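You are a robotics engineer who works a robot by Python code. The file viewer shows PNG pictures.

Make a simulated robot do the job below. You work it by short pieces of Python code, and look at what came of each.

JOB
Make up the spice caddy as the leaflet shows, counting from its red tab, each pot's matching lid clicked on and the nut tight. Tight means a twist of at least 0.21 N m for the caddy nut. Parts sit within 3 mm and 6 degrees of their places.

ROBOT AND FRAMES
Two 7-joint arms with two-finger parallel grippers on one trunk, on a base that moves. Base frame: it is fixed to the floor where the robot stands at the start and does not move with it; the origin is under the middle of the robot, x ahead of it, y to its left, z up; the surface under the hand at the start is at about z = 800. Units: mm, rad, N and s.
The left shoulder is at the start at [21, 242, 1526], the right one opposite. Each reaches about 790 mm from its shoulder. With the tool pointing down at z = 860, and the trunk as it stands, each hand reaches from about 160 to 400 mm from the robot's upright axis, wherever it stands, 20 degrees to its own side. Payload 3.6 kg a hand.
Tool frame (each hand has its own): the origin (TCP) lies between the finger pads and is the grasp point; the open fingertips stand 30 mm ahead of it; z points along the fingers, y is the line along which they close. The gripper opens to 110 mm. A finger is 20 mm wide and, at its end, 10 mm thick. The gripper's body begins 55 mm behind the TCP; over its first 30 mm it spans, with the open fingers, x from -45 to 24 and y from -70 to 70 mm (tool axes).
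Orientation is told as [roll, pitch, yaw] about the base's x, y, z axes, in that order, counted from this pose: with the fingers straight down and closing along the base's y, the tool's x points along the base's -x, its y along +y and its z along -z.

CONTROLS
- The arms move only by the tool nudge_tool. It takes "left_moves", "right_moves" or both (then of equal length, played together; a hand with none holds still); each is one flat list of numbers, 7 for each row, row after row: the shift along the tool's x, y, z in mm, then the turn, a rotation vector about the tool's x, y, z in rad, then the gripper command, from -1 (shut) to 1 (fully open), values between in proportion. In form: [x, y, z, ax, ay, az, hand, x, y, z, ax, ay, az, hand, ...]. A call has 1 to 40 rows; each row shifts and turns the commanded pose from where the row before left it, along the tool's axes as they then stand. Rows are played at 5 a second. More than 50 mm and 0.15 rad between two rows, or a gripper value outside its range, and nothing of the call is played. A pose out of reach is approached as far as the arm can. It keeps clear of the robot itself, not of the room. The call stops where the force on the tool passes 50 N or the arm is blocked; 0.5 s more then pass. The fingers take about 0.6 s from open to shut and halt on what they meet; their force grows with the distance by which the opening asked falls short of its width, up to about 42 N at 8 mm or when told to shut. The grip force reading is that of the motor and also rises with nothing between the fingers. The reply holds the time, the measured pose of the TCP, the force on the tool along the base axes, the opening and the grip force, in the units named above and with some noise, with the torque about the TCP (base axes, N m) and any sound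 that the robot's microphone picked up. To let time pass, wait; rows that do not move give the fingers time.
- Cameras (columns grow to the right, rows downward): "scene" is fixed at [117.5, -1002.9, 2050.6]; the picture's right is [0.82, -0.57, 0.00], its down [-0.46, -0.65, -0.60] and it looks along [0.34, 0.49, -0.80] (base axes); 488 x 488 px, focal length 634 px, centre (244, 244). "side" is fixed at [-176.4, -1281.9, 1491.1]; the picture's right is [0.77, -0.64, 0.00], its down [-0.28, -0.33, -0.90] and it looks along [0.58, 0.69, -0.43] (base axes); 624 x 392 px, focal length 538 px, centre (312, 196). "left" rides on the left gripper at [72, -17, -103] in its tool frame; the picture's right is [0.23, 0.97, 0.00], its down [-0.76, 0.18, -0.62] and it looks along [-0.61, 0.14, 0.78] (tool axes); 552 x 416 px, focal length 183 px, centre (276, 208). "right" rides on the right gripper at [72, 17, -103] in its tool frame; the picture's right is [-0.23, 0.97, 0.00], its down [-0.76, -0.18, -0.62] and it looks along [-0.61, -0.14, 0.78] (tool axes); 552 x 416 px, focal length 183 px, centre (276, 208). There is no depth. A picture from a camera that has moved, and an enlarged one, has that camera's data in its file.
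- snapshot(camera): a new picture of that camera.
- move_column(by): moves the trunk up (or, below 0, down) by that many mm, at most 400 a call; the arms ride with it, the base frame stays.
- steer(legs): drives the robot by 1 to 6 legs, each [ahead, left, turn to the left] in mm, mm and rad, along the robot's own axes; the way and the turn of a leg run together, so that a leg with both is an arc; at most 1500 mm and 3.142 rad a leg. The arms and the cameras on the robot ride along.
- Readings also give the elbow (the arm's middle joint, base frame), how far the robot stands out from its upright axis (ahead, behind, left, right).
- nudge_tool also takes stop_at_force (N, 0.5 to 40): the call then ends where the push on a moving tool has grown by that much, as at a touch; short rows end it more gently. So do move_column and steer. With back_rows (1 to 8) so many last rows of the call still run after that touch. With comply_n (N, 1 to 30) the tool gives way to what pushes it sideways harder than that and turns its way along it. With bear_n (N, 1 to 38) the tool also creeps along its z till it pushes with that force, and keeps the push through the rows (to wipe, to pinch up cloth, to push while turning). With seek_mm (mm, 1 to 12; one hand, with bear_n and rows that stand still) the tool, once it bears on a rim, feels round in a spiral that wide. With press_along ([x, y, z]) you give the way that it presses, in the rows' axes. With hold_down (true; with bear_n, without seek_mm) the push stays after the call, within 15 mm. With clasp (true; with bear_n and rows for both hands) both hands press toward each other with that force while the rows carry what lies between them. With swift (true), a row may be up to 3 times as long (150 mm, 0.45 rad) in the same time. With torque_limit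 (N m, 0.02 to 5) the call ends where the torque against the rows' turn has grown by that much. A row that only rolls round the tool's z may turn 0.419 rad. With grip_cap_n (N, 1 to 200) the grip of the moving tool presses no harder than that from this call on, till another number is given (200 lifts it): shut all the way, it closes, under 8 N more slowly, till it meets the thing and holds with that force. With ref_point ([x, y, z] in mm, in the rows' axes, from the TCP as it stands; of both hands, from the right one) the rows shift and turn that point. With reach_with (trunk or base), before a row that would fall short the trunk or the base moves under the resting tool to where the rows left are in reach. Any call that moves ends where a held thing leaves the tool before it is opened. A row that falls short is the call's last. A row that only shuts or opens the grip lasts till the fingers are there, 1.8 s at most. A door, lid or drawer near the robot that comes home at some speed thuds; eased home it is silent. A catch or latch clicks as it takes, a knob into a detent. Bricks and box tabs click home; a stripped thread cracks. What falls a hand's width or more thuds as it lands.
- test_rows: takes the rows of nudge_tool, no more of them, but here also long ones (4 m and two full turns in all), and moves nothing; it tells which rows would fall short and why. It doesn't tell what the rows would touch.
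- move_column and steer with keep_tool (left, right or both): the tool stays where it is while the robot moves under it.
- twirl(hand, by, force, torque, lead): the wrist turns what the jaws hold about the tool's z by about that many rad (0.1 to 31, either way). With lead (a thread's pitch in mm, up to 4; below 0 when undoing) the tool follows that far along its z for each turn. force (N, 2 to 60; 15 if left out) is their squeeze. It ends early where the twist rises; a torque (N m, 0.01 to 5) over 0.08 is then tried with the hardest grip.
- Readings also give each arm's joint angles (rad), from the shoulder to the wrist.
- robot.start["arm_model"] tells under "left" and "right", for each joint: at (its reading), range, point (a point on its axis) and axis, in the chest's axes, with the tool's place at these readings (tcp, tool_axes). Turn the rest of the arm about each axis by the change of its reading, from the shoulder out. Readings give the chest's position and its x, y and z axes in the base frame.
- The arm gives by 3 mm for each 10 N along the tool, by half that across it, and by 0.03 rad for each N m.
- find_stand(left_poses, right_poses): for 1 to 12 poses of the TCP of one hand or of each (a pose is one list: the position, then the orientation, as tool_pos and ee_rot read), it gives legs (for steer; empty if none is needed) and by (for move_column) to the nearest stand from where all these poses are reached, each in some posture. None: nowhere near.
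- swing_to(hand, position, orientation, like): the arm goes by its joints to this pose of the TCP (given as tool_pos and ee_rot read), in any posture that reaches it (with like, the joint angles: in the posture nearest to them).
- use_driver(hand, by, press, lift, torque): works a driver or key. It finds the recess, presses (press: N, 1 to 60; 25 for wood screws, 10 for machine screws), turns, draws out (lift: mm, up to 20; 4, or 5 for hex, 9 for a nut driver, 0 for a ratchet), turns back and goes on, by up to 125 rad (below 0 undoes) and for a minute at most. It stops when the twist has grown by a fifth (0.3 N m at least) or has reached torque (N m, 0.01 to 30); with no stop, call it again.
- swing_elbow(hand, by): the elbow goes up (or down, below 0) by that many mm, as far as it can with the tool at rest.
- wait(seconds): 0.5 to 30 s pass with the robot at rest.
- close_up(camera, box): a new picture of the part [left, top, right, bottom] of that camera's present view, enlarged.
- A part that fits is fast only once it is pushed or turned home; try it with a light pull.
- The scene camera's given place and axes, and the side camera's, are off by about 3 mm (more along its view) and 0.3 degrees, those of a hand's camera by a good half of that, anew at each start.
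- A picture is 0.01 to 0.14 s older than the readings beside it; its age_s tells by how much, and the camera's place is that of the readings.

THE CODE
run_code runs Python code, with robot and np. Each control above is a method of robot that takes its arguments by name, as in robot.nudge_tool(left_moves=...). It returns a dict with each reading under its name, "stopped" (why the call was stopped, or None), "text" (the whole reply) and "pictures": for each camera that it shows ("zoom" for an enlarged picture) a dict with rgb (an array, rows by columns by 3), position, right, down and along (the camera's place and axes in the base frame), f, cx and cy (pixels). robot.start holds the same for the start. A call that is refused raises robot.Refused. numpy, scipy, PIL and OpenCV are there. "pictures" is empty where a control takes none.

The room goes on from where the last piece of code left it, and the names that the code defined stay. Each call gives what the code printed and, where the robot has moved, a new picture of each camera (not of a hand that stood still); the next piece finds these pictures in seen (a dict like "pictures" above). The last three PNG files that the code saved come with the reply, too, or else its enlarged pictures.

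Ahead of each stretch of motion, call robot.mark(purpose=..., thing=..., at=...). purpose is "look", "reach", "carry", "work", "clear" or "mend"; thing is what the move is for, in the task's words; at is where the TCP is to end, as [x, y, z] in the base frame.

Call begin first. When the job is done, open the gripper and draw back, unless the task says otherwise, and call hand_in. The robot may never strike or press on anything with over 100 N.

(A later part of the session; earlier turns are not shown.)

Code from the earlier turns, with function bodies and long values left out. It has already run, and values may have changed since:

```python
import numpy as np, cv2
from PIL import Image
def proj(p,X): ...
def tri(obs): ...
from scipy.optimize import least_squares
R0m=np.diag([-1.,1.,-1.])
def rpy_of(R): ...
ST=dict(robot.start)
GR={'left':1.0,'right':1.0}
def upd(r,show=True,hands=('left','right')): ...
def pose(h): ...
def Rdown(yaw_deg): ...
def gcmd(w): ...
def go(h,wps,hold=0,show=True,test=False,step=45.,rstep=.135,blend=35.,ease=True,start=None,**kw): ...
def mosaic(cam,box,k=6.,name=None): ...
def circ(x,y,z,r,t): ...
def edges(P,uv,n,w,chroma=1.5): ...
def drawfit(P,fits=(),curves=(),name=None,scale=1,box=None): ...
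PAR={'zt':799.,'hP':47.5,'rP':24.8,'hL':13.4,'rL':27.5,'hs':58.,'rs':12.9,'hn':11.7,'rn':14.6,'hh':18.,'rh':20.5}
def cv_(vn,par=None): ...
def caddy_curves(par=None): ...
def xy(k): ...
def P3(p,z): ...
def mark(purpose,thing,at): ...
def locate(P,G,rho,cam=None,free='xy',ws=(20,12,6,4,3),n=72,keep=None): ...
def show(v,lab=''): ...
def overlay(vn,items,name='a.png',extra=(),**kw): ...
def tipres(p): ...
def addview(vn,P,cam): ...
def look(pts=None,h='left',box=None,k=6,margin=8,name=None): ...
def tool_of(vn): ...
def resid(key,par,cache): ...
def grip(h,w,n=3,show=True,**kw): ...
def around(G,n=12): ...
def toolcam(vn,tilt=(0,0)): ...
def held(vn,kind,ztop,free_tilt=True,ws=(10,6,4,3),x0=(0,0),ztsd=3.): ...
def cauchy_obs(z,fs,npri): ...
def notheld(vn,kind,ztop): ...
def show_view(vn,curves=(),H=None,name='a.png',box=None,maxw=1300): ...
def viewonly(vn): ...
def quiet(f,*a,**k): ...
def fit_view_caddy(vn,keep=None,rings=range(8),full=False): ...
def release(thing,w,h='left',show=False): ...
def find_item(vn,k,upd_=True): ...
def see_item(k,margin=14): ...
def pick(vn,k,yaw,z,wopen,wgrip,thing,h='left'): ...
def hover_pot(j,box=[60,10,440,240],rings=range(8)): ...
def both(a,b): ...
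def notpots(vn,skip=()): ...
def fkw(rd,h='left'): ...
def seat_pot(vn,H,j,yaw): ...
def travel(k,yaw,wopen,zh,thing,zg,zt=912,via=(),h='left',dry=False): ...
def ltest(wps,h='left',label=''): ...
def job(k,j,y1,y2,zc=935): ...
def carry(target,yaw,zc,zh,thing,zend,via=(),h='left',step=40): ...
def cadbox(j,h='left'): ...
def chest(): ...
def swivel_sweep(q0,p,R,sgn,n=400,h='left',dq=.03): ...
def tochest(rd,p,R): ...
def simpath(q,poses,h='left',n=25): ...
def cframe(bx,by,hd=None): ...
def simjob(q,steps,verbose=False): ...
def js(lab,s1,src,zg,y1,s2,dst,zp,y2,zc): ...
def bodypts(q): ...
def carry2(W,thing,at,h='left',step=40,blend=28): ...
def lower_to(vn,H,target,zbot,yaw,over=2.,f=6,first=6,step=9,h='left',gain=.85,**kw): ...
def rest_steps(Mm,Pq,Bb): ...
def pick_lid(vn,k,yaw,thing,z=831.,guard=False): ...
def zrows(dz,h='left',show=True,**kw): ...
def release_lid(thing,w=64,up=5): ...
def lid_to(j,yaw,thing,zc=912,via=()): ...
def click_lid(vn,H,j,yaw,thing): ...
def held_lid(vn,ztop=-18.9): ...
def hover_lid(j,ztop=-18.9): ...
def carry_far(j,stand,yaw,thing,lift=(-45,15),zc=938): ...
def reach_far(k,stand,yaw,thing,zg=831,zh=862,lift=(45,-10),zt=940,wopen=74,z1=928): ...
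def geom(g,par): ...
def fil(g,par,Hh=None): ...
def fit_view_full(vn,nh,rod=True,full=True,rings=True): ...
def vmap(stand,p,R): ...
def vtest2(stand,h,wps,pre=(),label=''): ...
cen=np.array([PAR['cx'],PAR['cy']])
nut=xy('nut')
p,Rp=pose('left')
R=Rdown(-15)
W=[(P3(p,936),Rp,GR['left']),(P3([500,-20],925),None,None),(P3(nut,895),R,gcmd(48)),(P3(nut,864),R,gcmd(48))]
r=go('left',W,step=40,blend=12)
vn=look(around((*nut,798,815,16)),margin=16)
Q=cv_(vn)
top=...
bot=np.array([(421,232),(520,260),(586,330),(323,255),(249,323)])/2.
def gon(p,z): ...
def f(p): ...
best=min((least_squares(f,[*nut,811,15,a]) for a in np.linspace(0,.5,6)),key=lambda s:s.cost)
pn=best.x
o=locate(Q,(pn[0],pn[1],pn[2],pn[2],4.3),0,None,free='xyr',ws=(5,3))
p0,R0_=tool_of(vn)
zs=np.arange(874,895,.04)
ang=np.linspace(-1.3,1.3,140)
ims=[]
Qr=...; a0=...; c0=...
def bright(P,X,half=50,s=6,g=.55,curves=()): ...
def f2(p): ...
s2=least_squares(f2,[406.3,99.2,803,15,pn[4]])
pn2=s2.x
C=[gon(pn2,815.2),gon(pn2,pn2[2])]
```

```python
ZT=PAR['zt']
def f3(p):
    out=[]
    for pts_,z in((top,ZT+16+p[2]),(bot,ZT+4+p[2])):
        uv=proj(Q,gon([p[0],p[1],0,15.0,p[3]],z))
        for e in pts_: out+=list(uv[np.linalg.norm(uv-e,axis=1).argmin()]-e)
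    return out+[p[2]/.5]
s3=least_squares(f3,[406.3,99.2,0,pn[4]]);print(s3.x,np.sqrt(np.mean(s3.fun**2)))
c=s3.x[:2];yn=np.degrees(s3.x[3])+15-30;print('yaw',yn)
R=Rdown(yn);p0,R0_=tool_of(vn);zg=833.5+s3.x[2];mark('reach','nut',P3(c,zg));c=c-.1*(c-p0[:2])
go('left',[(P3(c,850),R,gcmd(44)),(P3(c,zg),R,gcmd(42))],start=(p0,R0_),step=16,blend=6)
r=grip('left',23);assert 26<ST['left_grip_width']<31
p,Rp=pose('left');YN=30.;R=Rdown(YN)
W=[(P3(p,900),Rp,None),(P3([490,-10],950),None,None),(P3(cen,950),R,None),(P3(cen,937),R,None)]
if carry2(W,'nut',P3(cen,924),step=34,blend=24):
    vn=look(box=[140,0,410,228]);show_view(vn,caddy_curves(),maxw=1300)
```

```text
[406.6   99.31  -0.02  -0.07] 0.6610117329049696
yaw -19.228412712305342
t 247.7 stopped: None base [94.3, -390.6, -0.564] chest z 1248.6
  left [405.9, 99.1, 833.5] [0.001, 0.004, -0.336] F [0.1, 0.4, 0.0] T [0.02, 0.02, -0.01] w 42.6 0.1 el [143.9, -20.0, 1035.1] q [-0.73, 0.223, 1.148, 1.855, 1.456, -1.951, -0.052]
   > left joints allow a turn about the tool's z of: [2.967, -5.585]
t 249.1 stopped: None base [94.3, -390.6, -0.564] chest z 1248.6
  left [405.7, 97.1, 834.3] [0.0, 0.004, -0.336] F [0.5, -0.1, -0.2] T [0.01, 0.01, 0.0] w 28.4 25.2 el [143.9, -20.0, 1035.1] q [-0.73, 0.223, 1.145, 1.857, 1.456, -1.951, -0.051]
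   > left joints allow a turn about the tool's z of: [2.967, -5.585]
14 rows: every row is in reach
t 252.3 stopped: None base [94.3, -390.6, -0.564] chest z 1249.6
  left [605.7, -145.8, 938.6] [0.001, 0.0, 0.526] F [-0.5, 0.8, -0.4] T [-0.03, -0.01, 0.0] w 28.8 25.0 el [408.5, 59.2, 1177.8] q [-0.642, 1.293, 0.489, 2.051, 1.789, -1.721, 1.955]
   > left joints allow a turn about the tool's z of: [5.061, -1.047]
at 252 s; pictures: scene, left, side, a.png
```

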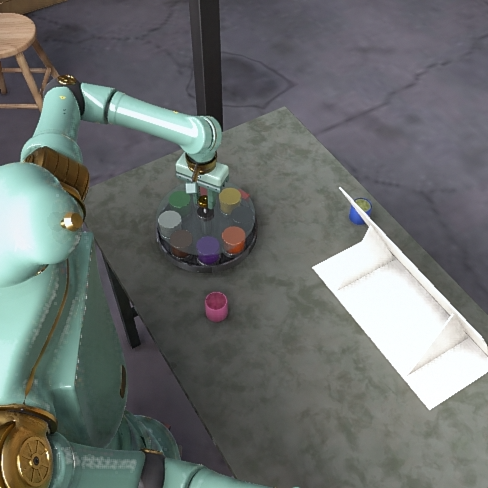

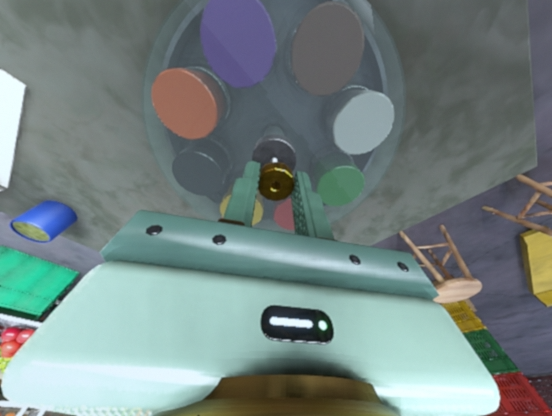

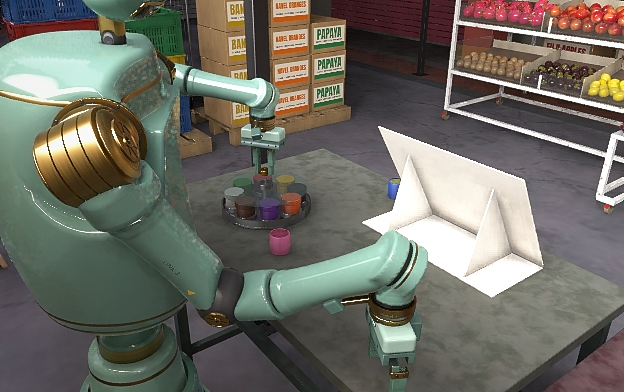

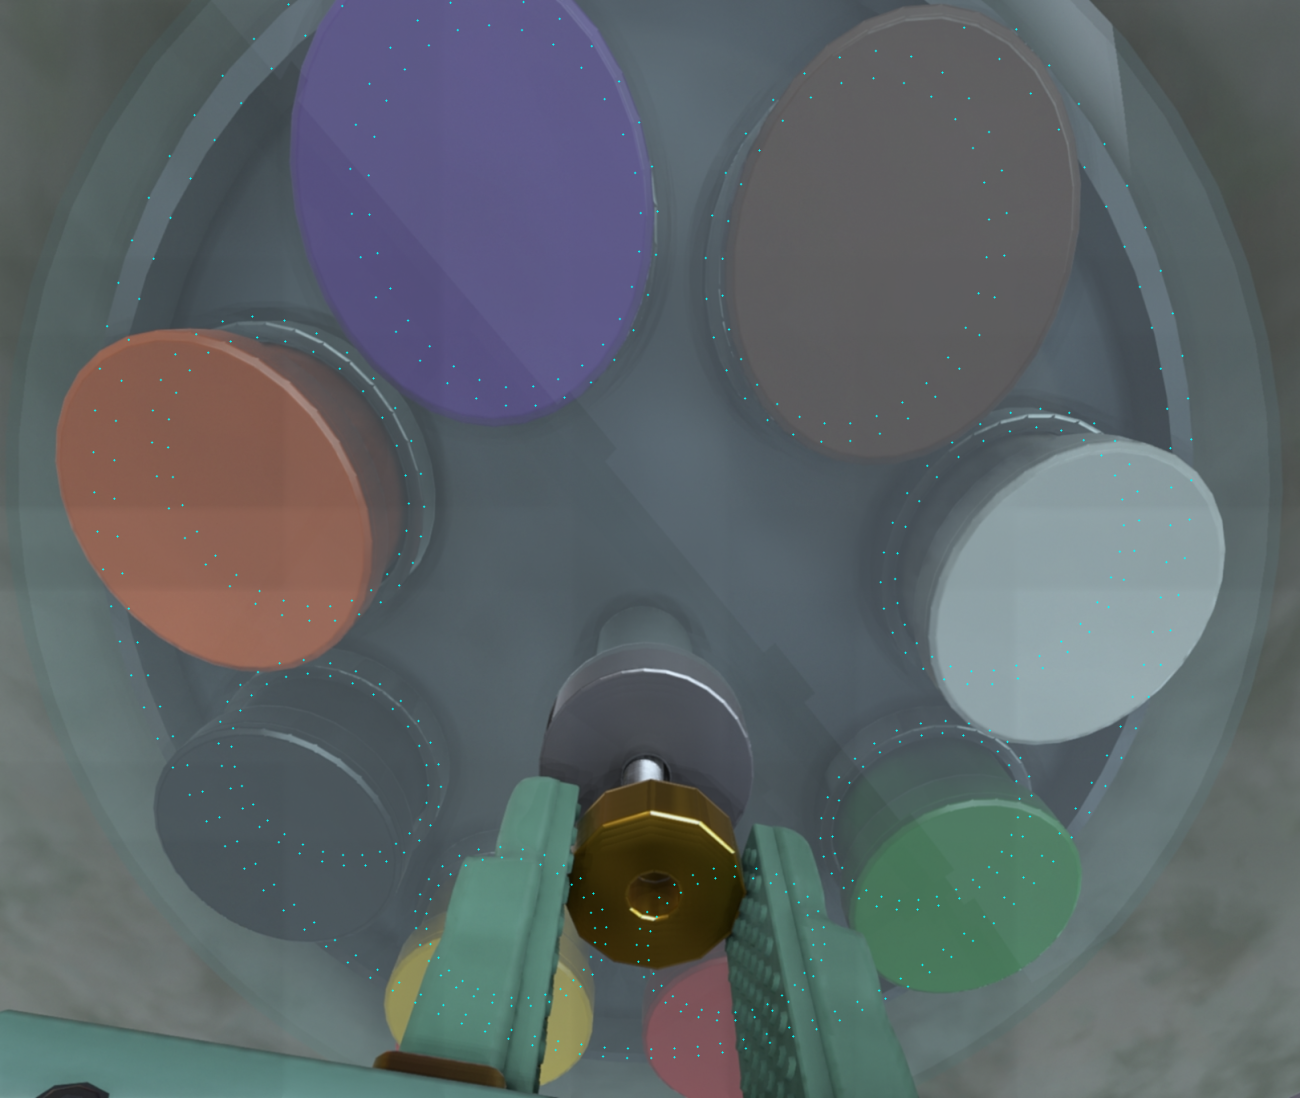

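```python
RN=15.0
def fit_gon(P,p,ws=(8,5,3,2.5),mask=True,zsd=1.5,hole=True):
    p=np.array(p,float);z0=p[2]
    def pts(p,idx,fr,dz):
        a=p[3]+idx*np.pi/6;A=np.c_[np.cos(a),np.sin(a)];B_=np.c_[np.cos(a+np.pi/6),np.sin(a+np.pi/6)]
        return np.c_[p[:2]+RN*(A*(1-fr[:,None])+B_*fr[:,None]),p[2]-dz]
    for w in ws:
        idx=np.repeat(np.arange(12),5);fr=np.tile(np.linspace(.2,.8,5),12);an=p[3]+(idx+.5)*np.pi/6
        facing=(np.c_[np.cos(an),np.sin(an)]@(P['position'][:2]-p[:2]))>RN+8
        dz=np.where(facing,12.,0.);X=pts(p,idx,fr,dz);uv=proj(P,X);d=proj(P,pts(p,idx,fr+.01,dz))-uv;N=np.c_[d[:,1],-d[:,0]];N/=np.linalg.norm(N,axis=1)[:,None]
        E,ok,g=edges(P,uv,N,w,chroma=3)
        if mask and 'mask' in P:
            u0=((uv-[P['cx'],P['cy']])*182.7/P['f']+[276,208]).astype(int).clip(0,[551,415]);ok&=P['mask'][u0[:,1],u0[:,0]]==0
        f=lambda q:np.r_[((proj(P,pts(q,idx,fr,dz))-E)*N).sum(1)[ok],(q[2]-z0)/zsd]
        s=least_squares(f,p,loss=lambda z:cauchy_obs(z,max(.8,w/4),1),x_scale=[1,1,1,.05]);p=s.x
    rr=s.fun[:-1];print('nut %.2f %.2f top %.2f phi %.1f rms %.2f inl %.2f n %d'%(*p[:3],np.degrees(p[3])%30,np.median(np.abs(rr)),(np.abs(rr)<1.2).mean(),len(rr)))
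    return p,dict(E=E[ok],res=rr)
Qt=toolcam(vn)
pg,Hn=fit_gon(Qt,[0,0,-19,np.radians(15)])
o=locate(Qt,(pg[0],pg[1],pg[2],pg[2],4.25),0,None,free='xy',ws=(4,3));show(o,'hole')
H=dict(top=R0m@pg[:3],bot=R0m@(pg[:3]-[0,0,16]),**Hn)
fit_view_full(vn,notheld(vn,'n',-19),rod=False)
cen=np.array([PAR['cx'],PAR['cy']]);p0,R0_=tool_of(vn);print(p0,rpy_of(R0_)*1000,'nut bottom',p0+R0_@H['bot'],'rod',cen,H['bot'])
Q=cv_(vn);o=locate(Q,(*cen,880,880,PAR['rh']),0,'left',free='xyz',ws=(6,4,3),n=120,keep=notheld(vn,'n',-19));show(o,'hub top')
show_view(vn,[circ(*cen,880,4,np.linspace(0,6.28,20))],H,box=(600,780,1050,1280))
```

```text
nut 0.58 -0.02 top -18.02 phi 15.0 rms 0.05 inl 0.97 n 33
hole 0.51 0.02 z -18.02..-18.02 r 4.25 rms 0.44 inl 0.93 n 72
rim 49 0.33; lid 233 0.17; view corr [ 0.13 -1.07  0.61  0.61 -0.01 -0.33]
[ 605.33 -146.07  937.26] [  1.05  -0.58 526.77] nut bottom [ 605.84 -145.76  903.24] rod [ 605.26 -149.34] [-0.58 -0.02 34.02]
hub top 605.24 -149.09 z 881.04..881.04 r 21.07 rms 0.39 inl 0.87 n 60
at 252 s; pictures: a.png
```

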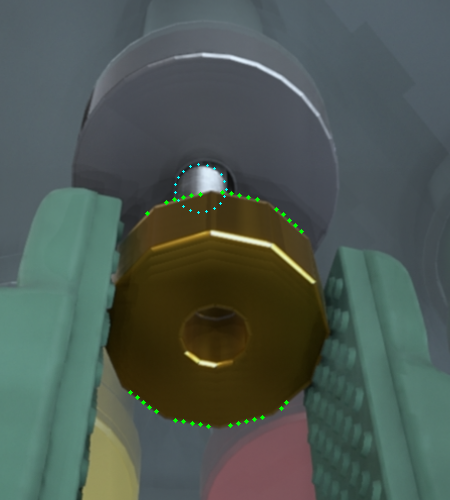

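```python
def see_nut_held(z0=-18.0,full=False,name='a.png'):
    vn=look(box=[150,0,400,228]);Qt=toolcam(vn);pg,Hn=fit_gon(Qt,[.5,0,z0,np.radians(15)],ws=(6,4,3,2.5))
    H=dict(top=R0m@pg[:3],bot=R0m@(pg[:3]-[0,0,16]),**Hn);fit_view_full(vn,notheld(vn,'n',z0),rod=False,full=full)
    p0,R0_=tool_of(vn);print(p0,rpy_of(R0_)*1000,'nut bottom',p0+R0_@H['bot'],'rod',cen)
    show_view(vn,[circ(*cen,893.8,3,np.linspace(0,6.28,20))],H,box=(540,780,990,1280),name=name);return vn,H
p0,R0_=tool_of(vn);R=Rdown(YN);c=cen-(R@H['bot'])[:2];c=c-.08*(c-p0[:2])
r=go('left',[(P3(c,934),R,None),(P3(c,930),R,None)],start=(p0,R0_),step=4,blend=2)
vn,H=see_nut_held()
```

```text
t 253.1 stopped: None base [94.3, -390.6, -0.564] chest z 1250.9
  left [605.8, -150.0, 930.1] [0.001, 0.0, 0.524] F [-0.3, -0.3, -1.0] T [0.0, -0.01, 0.01] w 28.8 25.1 el [411.0, 58.1, 1174.4] q [-0.588, 1.297, 0.412, 2.046, 1.763, -1.7, 1.958]
   > left joints allow a turn about the tool's z of: [5.061, -1.047]
nut 0.45 -0.05 top -17.86 phi 15.0 rms 0.07 inl 1.00 n 33
ring 19 0.29; rim 48 0.23; lid 231 0.17; view corr [ 0.04 -0.21 -0.48 -0.45 -0.68  0.09]
[ 604.93 -150.62  930.86] [  0.55  -0.83 524.83] nut bottom [ 605.36 -150.41  897.  ] rod [ 605.26 -149.34]
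at 253 s; pictures: scene, left, side, a.png
```

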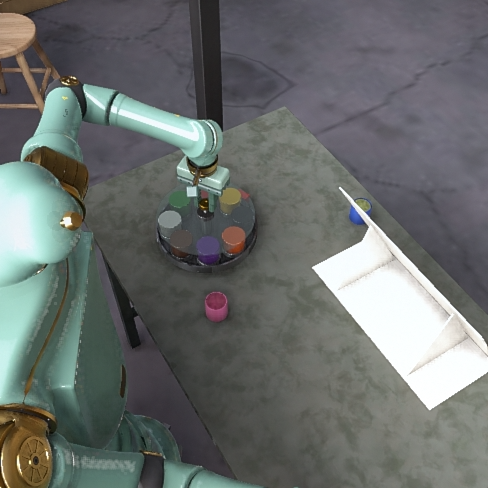

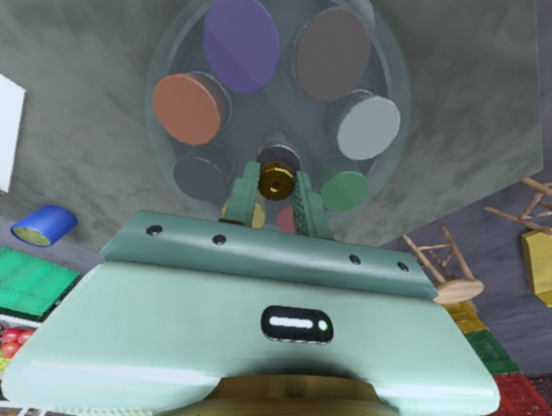

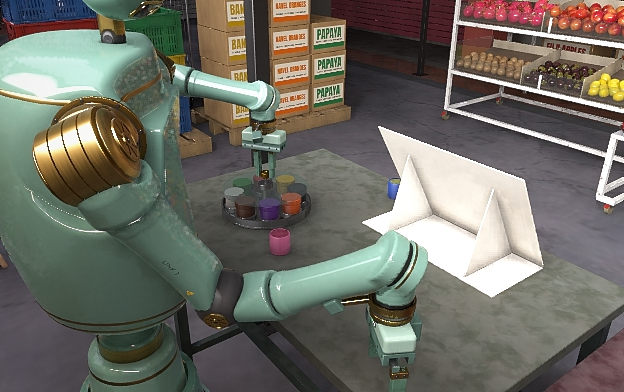

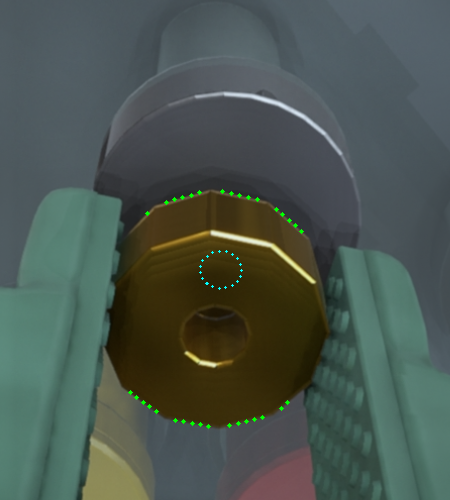

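```python
p0,R0_=tool_of(vn);R=Rdown(YN);c=cen-(R@H['bot'])[:2];c=c-.2*(c-p0[:2])
r=go('left',[(P3(c,p0[2]-1.5),R,None),(P3(c,916),R,None)],start=(p0,R0_),step=1.8,blend=.7,stop_at_force=4)
vn,H=see_nut_held()
```

```text
t 255.1 stopped: stopped in row 7 (left hand): the force on the tool changed by as much as was asked; the commanded pose now lies on the row's line, as far along as the tool got base [94.3, -390.5, -0.564] chest z 1250.9
  left [604.7, -149.5, 921.4] [0.003, -0.001, 0.524] F [1.3, 2.5, -0.8] T [0.02, 0.04, 0.0] w 28.8 24.9 el [413.1, 57.0, 1174.1] q [-0.571, 1.3, 0.363, 2.03, 1.731, -1.66, 1.943]
   > left joints allow a turn about the tool's z of: [5.061, -1.047]
   > stopped in row 7 (left hand): the force on the tool changed by as much as was asked; the commanded pose now lies on the row's line, as far along as the tool got
nut 0.50 -0.03 top -18.00 phi 15.0 rms 0.09 inl 1.00 n 33
ring 11 0.28; rim 44 0.30; lid 206 0.18; view corr [-0.18  0.12  0.56  0.09 -0.95 -0.06]
[ 604.71 -149.63  920.73] [  2.89  -2.07 524.41] nut bottom [ 605.17 -149.28  886.73] rod [ 605.26 -149.34]
at 255 s; pictures: scene, left, side, a.png
```

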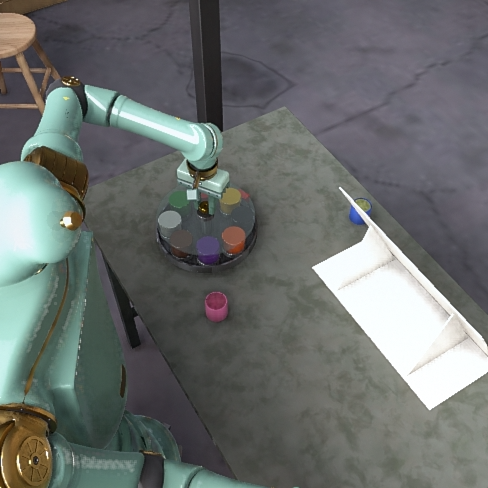

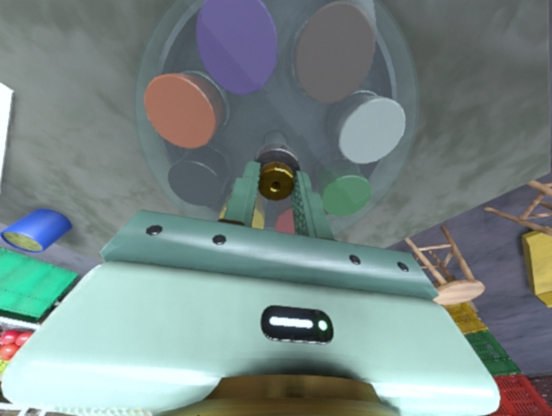

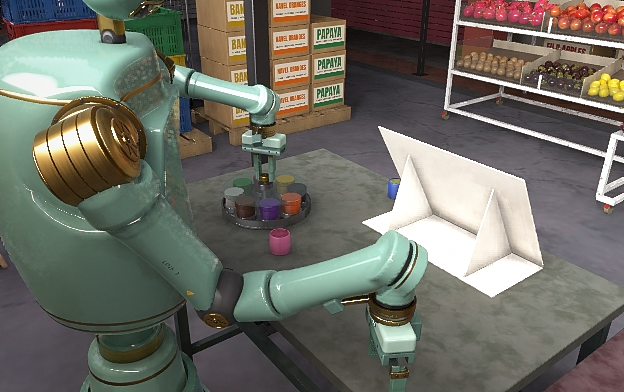

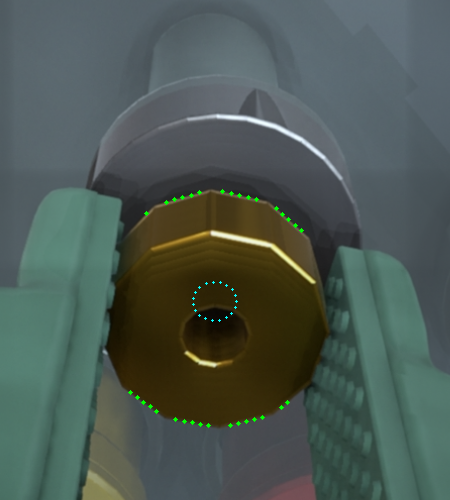

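```python
mark('work','caddy nut',P3(cen,914))
p0,R0_=tool_of(vn);d=R0_.T@np.array([.2,.35,0]);g=GR['left']
rows=[float(d[0]),float(d[1]),.6,0,0,0,g]+[0,0,0,0,0,.15,g]*30
print(robot.test_rows(left_moves=rows)['text'])
r=upd(robot.nudge_tool(left_moves=rows,bear_n=3,torque_limit=.15,ref_point=[-.5,0.,0.]),hands=('left',))
vn,H=see_nut_held()
```

```text
every row is in reach
t 261.7 stopped: None base [94.3, -390.6, -0.564] chest z 1250.9
  left [605.0, -148.5, 919.5] [0.0, 0.0, 2.304] F [0.0, 2.9, 3.3] T [-0.01, 0.02, 0.03] w 28.8 25.3 el [396.4, 49.7, 1134.1] q [-0.419, 1.157, 0.321, 2.025, 1.737, -1.855, -2.536]
   > left joints allow a turn about the tool's z of: [0.524, -5.585]
nut 1.37 0.21 top -19.09 phi 15.5 rms 0.20 inl 1.00 n 34
ring 16 0.37; rim 47 0.24; lid 204 0.20; view corr [ 0.14  0.2  -0.63  0.63  0.24 -1.36]
[ 605.33 -149.76  919.76] [  -1.33    0.6  2306.73] nut bottom [ 604.31 -148.88  884.67] rod [ 605.26 -149.34]
at 262 s; pictures: scene, left, side, a.png
```

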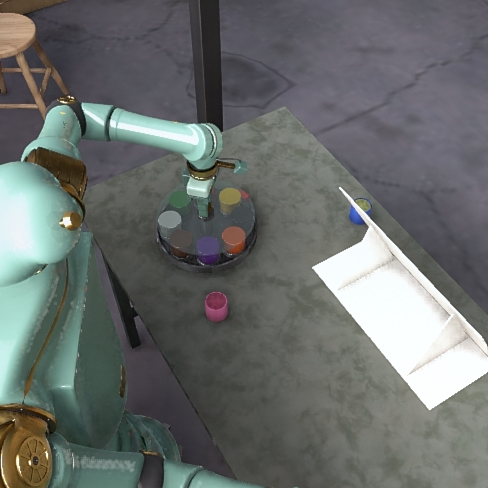

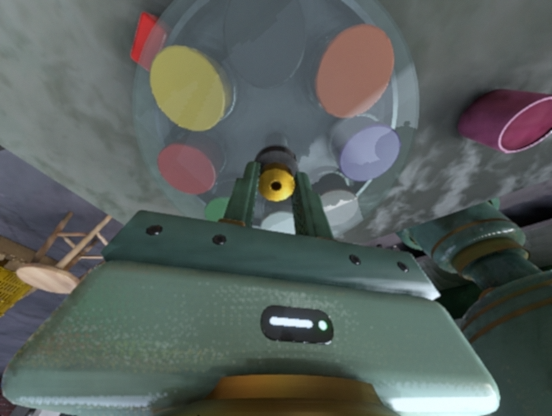

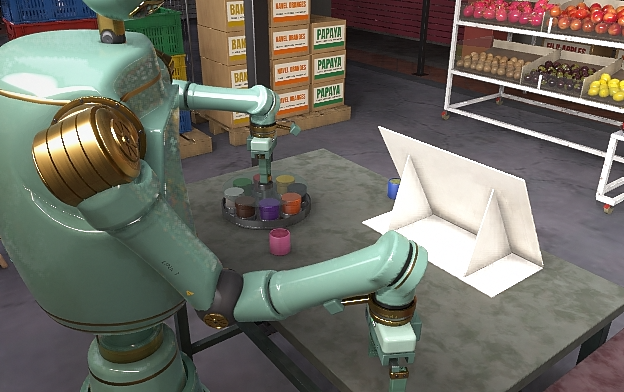

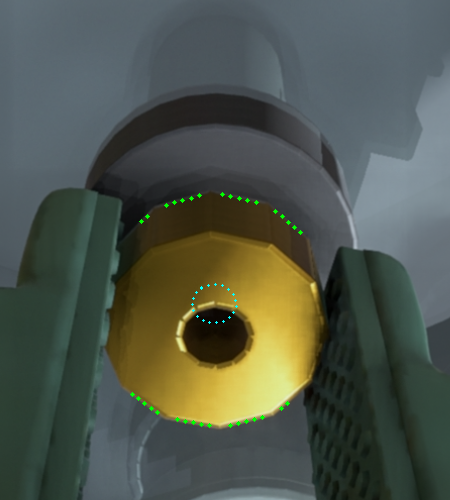

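```python
p0,R0_=tool_of(vn);d=R0_.T@np.array([0,.35,.8])
r=upd(robot.nudge_tool(left_moves=[float(d[0]),float(d[1]),float(d[2]),0,0,0,GR['left']]),hands=('left',))
r=upd(robot.twirl(hand='left',by=24.,force=10.,lead=1.25),hands=('left',))
def see_nut(z,name='a.png'):
    vn=look(box=[150,0,400,228]);fit_view_full(vn,notheld(vn,'n',-18),rod=False,full=False);Q=cv_(vn);best=None
    for ph in(0,7.5,15,22.5):
        pg,Hn=quiet(fit_gon,Q,[*cen,z,np.radians(ph)],ws=(10,6,4,3,2.5));sc_=(np.abs(Hn['res'])<1).sum()
        if best is None or sc_>best[0]: best=(sc_,pg)
    pg,Hn=fit_gon(Q,best[1],ws=(3,2.5));p0,R0_=tool_of(vn)
    d=pg[:3]-Q['position'];zz=(Q['position']+d*((cen-Q['position'][:2])@d[:2])/(d[:2]@d[:2]))[2]
    print('tool',p0,np.degrees(rpy_of(R0_)),'nut top if on the axis %.2f'%zz)
    show_view(vn,caddy_curves()+[circ(*cen,893.8,3,np.linspace(0,6.28,20))],Hn,name=name,maxw=1100);return vn,pg
vn,pg=see_nut(897.)
```

```text
t 261.9 stopped: None base [94.3, -390.6, -0.564] chest z 1250.8
  left [605.1, -148.4, 919.5] [0.0, 0.0, 2.304] F [-2.1, 0.8, 1.4] T [-0.03, -0.01, 0.04] w 28.8 25.0 el [396.4, 49.7, 1134.1] q [-0.419, 1.157, 0.323, 2.025, 1.738, -1.855, -2.538]
   > left joints allow a turn about the tool's z of: [0.524, -5.585]
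t 327.5 stopped: None base [94.3, -390.6, -0.564] chest z 1250.9
  left [603.6, -149.9, 915.8] [0.003, -0.002, 2.118] F [0.3, -0.5, 1.4] T [0.0, -0.02, 0.0] w 44.8 0.0 el [407.8, 53.8, 1164.8] q [-0.529, 1.274, 0.33, 2.021, 1.724, -1.679, -2.752]
   > fingers rolled: 19.024
   > strokes: 7
ring 8 0.12; rim 40 0.26; lid 169 0.21; view corr [-0.39  0.15 -0.48  0.27  0.32 -0.32]
nut 604.60 -148.86 top 897.31 phi 17.5 rms 0.59 inl 0.90 n 60
tool [ 604.63 -149.96  916.52] [  0.12  -0.09 121.4 ] nut top if on the axis 898.61
at 328 s; pictures: scene, left, side, a.png
```

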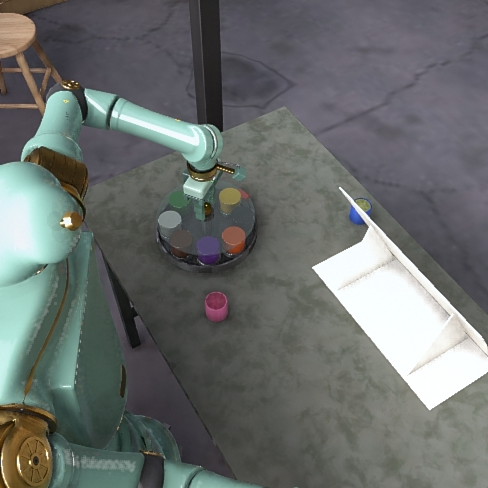

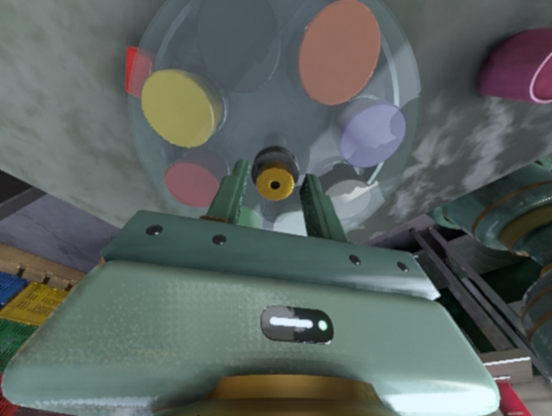

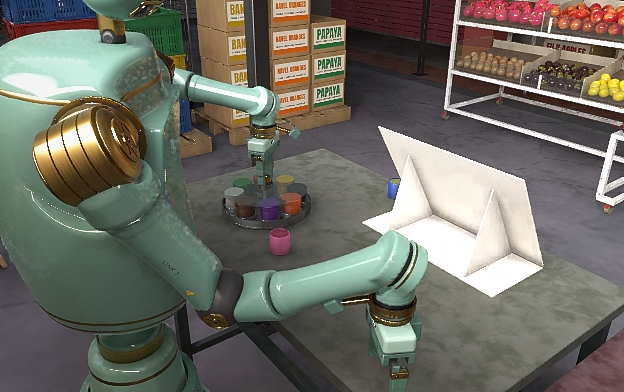

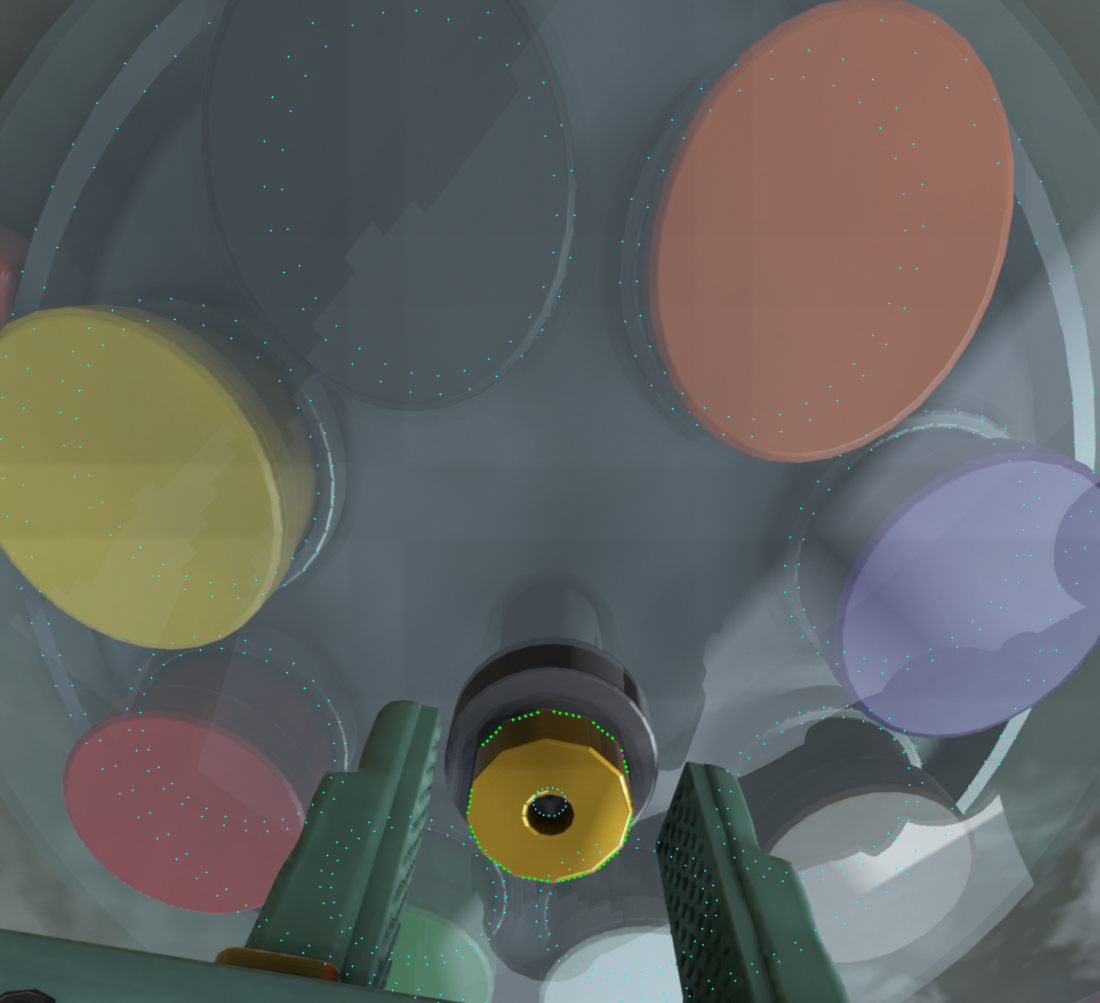

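```python
print(r['text'])
ms=mosaic('side',[215,150,319,215]);addview('side4',ms,'side');Qs=cv_('side4');u,v=proj(Qs,[*cen,885])
tt=np.linspace(0,6.28,30)
im=drawfit(Qs,curves=[circ(*cen,880,21.07,tt),gon([*cen,0,15,pg[3]],898.3),gon([*cen,0,15,pg[3]],886.3)],scale=6,box=(u-75,v-60,u+75,v+60));Image.fromarray((255*(im/255.)**.65).astype(np.uint8)).save('a.png')
```

```text
time_s: 327.5
left_tool_pos: [603.6, -149.9, 915.8]
left_ee_rot: [0.003, -0.002, 2.118]
left_force: [0.3, -0.5, 1.4]
left_mean force: [-0.33, -0.01, -0.17]
left_wrist_torque: [0.0, -0.02, 0.0]
left_grip_width: 44.8
left_grip_force: 0.0
left_joint angles: [-0.529, 1.274, 0.33, 2.021, 1.724, -1.679, -2.752]
left_elbow: [407.8, 53.8, 1164.8]
right_tool_pos: [322.9, -864.2, 893.6]
right_ee_rot: [0.0, 0.023, -0.561]
right_force: [0.2, -0.1, 0.0]
right_mean force: [-0.02, -0.06, -0.07]
right_wrist_torque: [0.0, 0.0, 0.0]
right_grip_width: 109.7
right_grip_force: 0.1
right_joint angles: [0.497, -0.223, 0.342, 1.751, 1.45, 2.876, 1.41]
right_elbow: [168.7, -649.1, 976.1]
trunk travel left (down, up): [-364.0, 399.0]
robot x, y, heading: [94.3, -390.6, -0.564]
stands out: [500.0, 317.0, 613.0, 351.0]
chest position: [125.5, -408.7, 1250.9]
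chest axes: [[0.8424, -0.5301, -0.0966], [0.5326, 0.8464, -0.0002], [0.0819, -0.0513, 0.9953]]
fingers rolled: 19.024
strokes: 7
at 328 s; pictures: a.png
```

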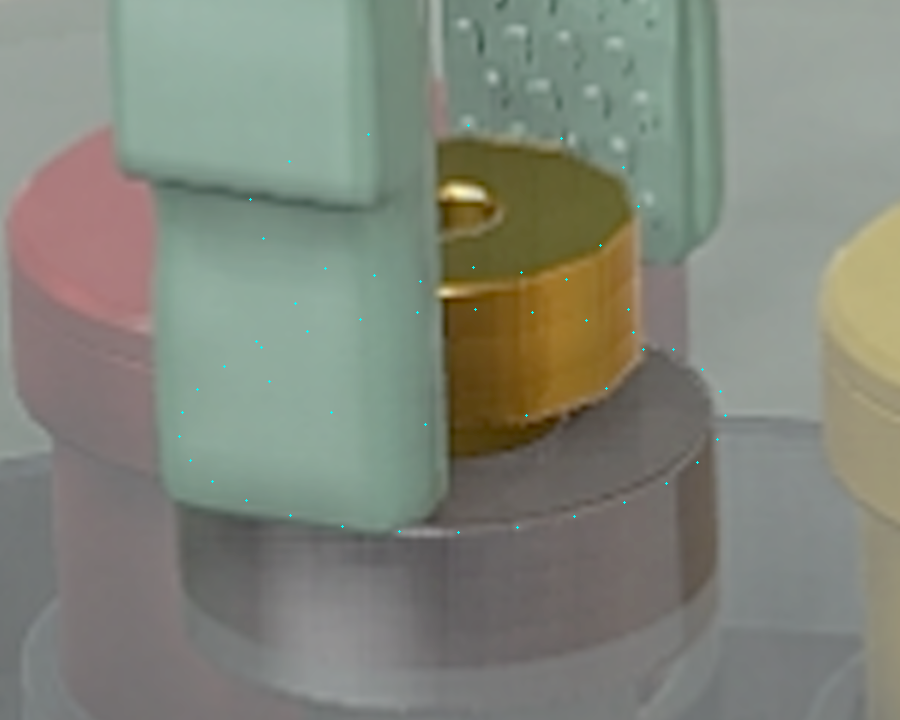

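```python
GR['left']=gcmd(44.8)
p0,R0_=tool_of(vn);d=R0_.T@np.array([.45,.6,-.5])
r=upd(robot.nudge_tool(left_moves=[float(d[0]),float(d[1]),float(d[2]),0,0,0,GR['left']]),False)
r=upd(robot.twirl(hand='left',by=13.,force=10.,lead=1.25),hands=('left',))
vn,pg=see_nut(896.2)
```

```text
t 387.2 stopped: it turns too hard, or the strokes slip, at about 0.57 N m base [94.3, -390.6, -0.564] chest z 1250.9
  left [604.9, -151.1, 914.9] [-0.001, -0.01, -2.008] F [0.4, 0.4, -0.3] T [-0.02, 0.0, 0.0] w 45.3 0.0 el [416.4, 54.1, 1185.3] q [-0.628, 1.342, 0.37, 2.014, 1.724, -1.569, -0.625]
   > fingers rolled: 10.42
   > strokes: 7
   > stopped: it turns too hard, or the strokes slip, at about 0.57 N m
ring 12 0.25; rim 31 0.17; lid 173 0.15; view corr [ 0.12  0.04 -0.9   0.21 -0.49  0.86]
nut 604.86 -149.97 top 896.99 phi 18.6 rms 0.60 inl 0.88 n 60
tool [ 605.35 -149.72  914.95] [  -0.05   -0.59 -115.11] nut top if on the axis 898.11
at 387 s; pictures: scene, left, side, a.png
```

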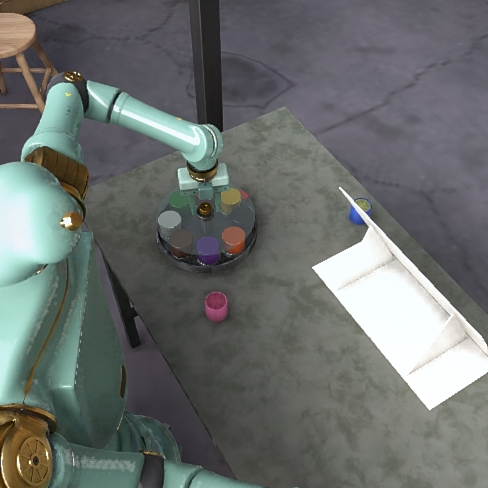

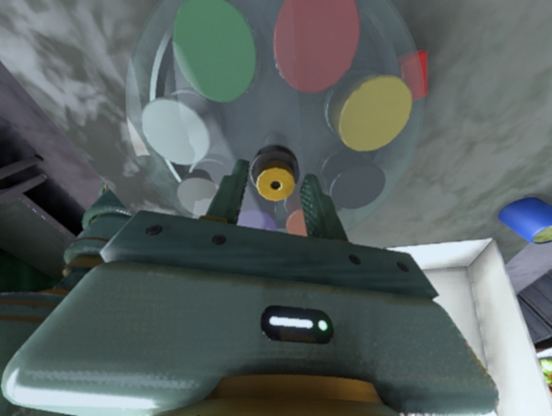

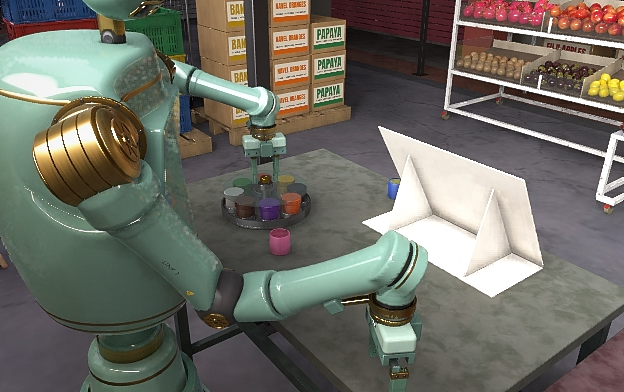

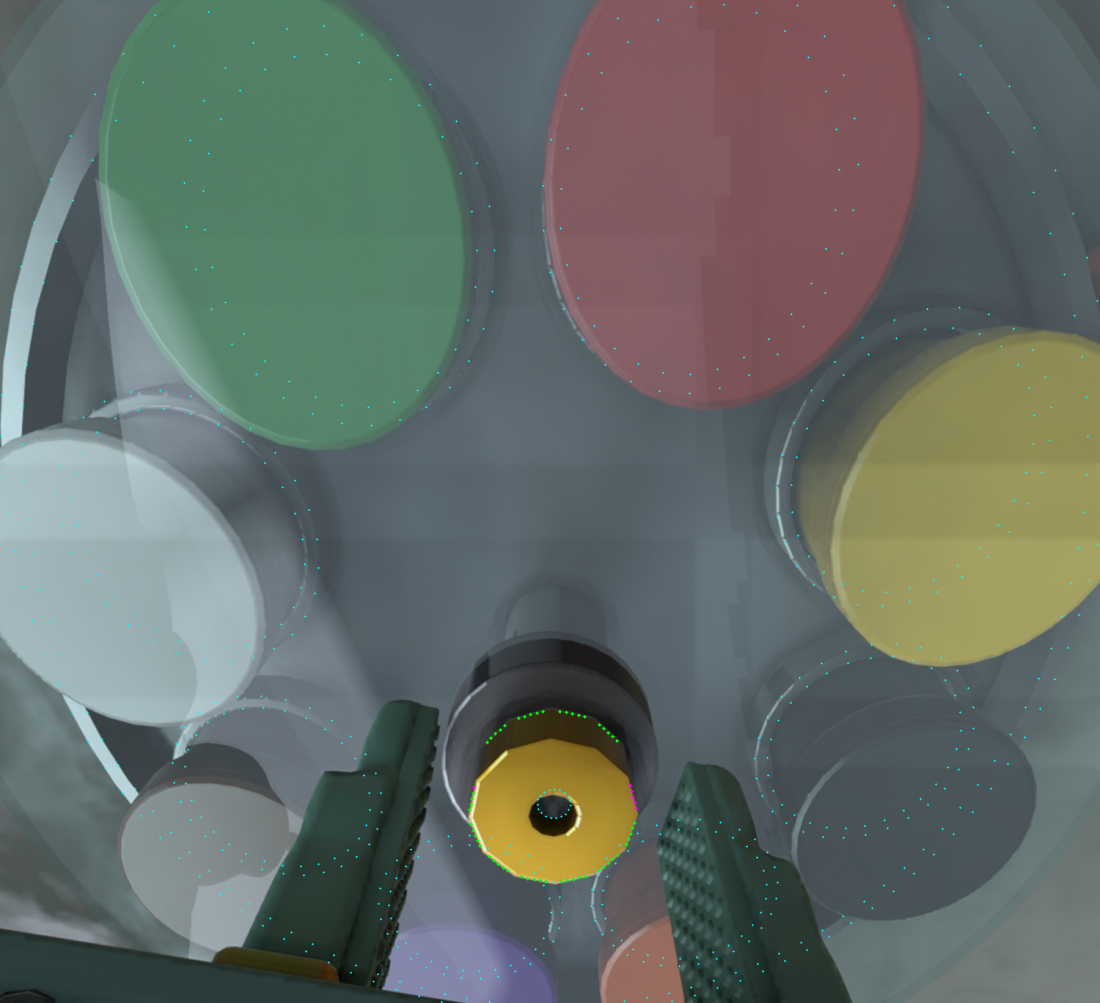

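```python
print([l for l in r['text'].split('\n') if not l.startswith(('right','chest','stands','trunk','robot'))])
ms=mosaic('side',[215,150,319,215]);addview('side5',ms,'side');Q5=cv_('side5');u,v=proj(Q5,[*cen,885])
ims=[]
for P_ in(Qs,Q5):
    im=drawfit(P_,curves=[circ(*cen,880,21.07,tt),circ(*cen,880,8.7,tt[::2])],scale=6,box=(u-60,v-55,u+60,v+55));ims.append((255*(im/255.)**.65).astype(np.uint8))
Image.fromarray(np.hstack(ims)).save('a.png')
for v_ in('side4','side5'):
    P_=cv_(v_)
    o=locate(P_,(*cen,880,880,21.07),0,None,free='xz',ws=(4,3),n=120,keep=lambda P,uv,X:(X[:,:2]-cen)@np.array([.3,-.95])>8);show(o,v_+' hub top')
u0,v0=proj(cv_('side'),[406.6,99.3,803]);im=drawfit(cv_('side'),curves=[circ(406.6,99.3,PAR['zt'],8.7,tt)],scale=6,box=(u0-50,v0-50,u0+50,v0+40));Image.fromarray((255*(im/255.)**.55).astype(np.uint8)).save('b.png')
```

```text
['time_s: 387.2', 'left_tool_pos: [604.9, -151.1, 914.9]', 'left_ee_rot: [-0.001, -0.01, -2.008]', 'left_force: [0.4, 0.4, -0.3]', 'left_mean force: [-0.07, 0.23, -0.51]', 'left_wrist_torque: [-0.02, 0.0, 0.0]', 'left_grip_width: 45.3', 'left_grip_force: 0.0', 'left_joint angles: [-0.628, 1.342, 0.37, 2.014, 1.724, -1.569, -0.625]', 'left_elbow: [416.4, 54.1, 1185.3]', 'fingers rolled: 10.42', 'strokes: 7', 'stopped: it turns too hard, or the strokes slip, at about 0.57 N m']
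side4 hub top 604.28 -149.34 z 880.44..880.44 r 21.07 rms 0.35 inl 0.91 n 45
side5 hub top 603.88 -149.34 z 880.62..880.62 r 21.07 rms 0.32 inl 0.86 n 44
at 387 s; pictures: a.png, b.png
```

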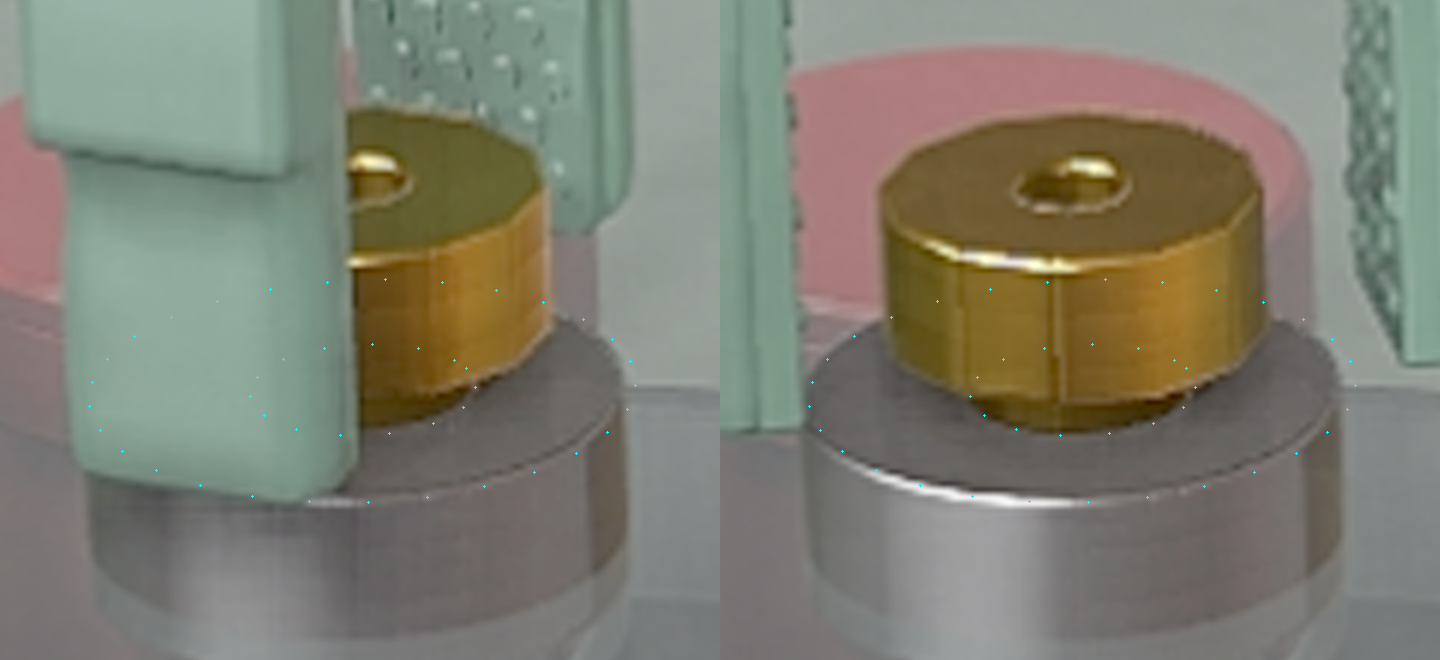

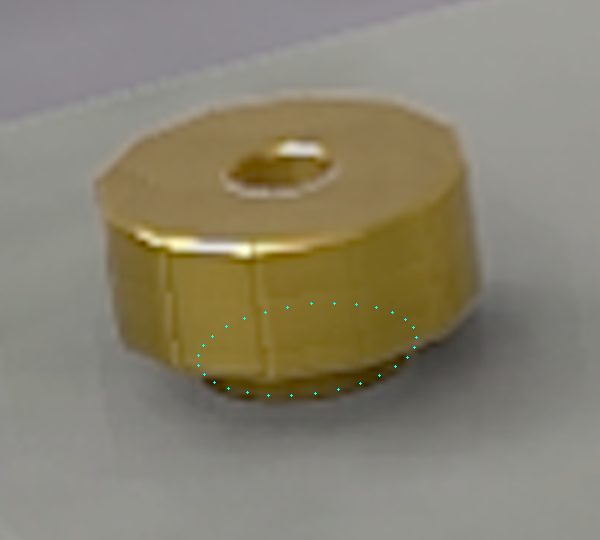

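```python
import inspect
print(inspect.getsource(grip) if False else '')
print(pose('left'))
print({k:v for k,v in ST.items() if k not in ('pictures','text')})
print(ST['text'])
print(GR)
r=robot.snapshot(camera='left')
from PIL import Image
Image.fromarray(r['pictures']['left']['rgb']).resize((1104,832),Image.LANCZOS).save('l.png')
```

```text
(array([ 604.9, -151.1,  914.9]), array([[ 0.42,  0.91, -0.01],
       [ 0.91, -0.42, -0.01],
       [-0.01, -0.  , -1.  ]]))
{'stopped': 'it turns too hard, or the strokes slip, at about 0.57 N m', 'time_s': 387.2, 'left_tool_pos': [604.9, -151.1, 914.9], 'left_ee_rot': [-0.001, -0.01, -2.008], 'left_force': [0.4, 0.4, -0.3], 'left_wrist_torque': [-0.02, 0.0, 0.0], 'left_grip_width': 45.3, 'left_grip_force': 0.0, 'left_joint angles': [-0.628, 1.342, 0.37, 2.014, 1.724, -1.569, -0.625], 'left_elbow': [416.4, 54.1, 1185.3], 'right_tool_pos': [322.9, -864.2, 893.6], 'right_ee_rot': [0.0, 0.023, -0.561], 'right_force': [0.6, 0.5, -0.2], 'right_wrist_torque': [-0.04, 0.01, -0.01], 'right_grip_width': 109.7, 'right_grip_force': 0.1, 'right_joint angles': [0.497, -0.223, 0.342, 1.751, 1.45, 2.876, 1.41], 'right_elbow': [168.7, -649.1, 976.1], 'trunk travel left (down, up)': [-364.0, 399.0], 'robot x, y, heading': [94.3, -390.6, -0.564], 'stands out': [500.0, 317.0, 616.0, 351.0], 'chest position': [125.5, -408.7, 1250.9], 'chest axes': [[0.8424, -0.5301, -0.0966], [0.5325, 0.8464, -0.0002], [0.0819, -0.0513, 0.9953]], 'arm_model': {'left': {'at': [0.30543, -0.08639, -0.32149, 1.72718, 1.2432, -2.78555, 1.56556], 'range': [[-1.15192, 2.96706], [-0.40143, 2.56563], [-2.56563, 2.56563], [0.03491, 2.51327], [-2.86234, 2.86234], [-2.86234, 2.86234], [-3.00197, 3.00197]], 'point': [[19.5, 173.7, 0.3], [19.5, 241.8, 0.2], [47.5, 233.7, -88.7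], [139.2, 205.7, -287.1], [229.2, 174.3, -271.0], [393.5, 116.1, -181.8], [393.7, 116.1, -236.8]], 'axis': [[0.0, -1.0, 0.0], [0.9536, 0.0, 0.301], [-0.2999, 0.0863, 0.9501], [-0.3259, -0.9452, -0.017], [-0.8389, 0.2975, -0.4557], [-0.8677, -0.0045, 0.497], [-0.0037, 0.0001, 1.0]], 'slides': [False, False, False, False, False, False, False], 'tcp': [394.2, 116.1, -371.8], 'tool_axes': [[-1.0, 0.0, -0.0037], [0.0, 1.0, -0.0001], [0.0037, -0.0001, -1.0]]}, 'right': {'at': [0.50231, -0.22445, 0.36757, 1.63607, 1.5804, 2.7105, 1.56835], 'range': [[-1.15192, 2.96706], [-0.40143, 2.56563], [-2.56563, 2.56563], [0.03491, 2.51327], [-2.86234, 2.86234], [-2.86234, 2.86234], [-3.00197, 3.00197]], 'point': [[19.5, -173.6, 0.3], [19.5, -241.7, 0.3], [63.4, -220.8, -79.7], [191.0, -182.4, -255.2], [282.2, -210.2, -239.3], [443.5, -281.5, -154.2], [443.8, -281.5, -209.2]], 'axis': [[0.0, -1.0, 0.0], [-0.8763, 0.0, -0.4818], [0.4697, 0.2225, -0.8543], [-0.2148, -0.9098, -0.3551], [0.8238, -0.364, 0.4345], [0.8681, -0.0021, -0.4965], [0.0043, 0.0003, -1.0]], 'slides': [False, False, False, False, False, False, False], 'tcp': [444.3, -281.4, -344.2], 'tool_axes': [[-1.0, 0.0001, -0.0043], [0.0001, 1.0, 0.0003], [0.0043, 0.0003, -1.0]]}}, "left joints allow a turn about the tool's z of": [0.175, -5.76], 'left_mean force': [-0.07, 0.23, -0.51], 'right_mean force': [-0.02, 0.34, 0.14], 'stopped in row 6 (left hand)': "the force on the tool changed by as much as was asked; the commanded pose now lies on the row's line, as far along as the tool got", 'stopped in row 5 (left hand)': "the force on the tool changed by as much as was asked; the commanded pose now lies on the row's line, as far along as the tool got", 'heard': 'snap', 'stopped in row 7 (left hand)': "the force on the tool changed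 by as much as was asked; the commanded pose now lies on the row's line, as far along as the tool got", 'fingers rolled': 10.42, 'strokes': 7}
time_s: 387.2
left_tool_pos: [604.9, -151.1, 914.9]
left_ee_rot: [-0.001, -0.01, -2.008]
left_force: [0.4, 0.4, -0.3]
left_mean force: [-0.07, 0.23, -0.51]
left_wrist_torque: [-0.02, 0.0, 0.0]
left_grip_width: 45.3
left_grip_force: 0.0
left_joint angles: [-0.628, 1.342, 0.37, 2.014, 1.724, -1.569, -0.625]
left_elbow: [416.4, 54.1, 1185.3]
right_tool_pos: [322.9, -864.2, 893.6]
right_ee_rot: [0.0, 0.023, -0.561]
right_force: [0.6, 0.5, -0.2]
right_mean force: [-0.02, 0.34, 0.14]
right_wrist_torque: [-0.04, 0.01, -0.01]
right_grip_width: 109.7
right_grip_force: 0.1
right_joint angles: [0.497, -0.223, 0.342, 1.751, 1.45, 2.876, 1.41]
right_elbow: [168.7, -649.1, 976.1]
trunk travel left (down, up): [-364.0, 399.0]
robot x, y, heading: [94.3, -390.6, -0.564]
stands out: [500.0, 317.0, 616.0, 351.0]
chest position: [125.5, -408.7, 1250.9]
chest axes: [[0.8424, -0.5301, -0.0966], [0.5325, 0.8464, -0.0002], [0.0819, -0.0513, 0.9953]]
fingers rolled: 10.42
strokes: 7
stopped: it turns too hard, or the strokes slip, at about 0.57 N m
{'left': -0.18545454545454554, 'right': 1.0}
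at 387 s; pictures: l.png
```

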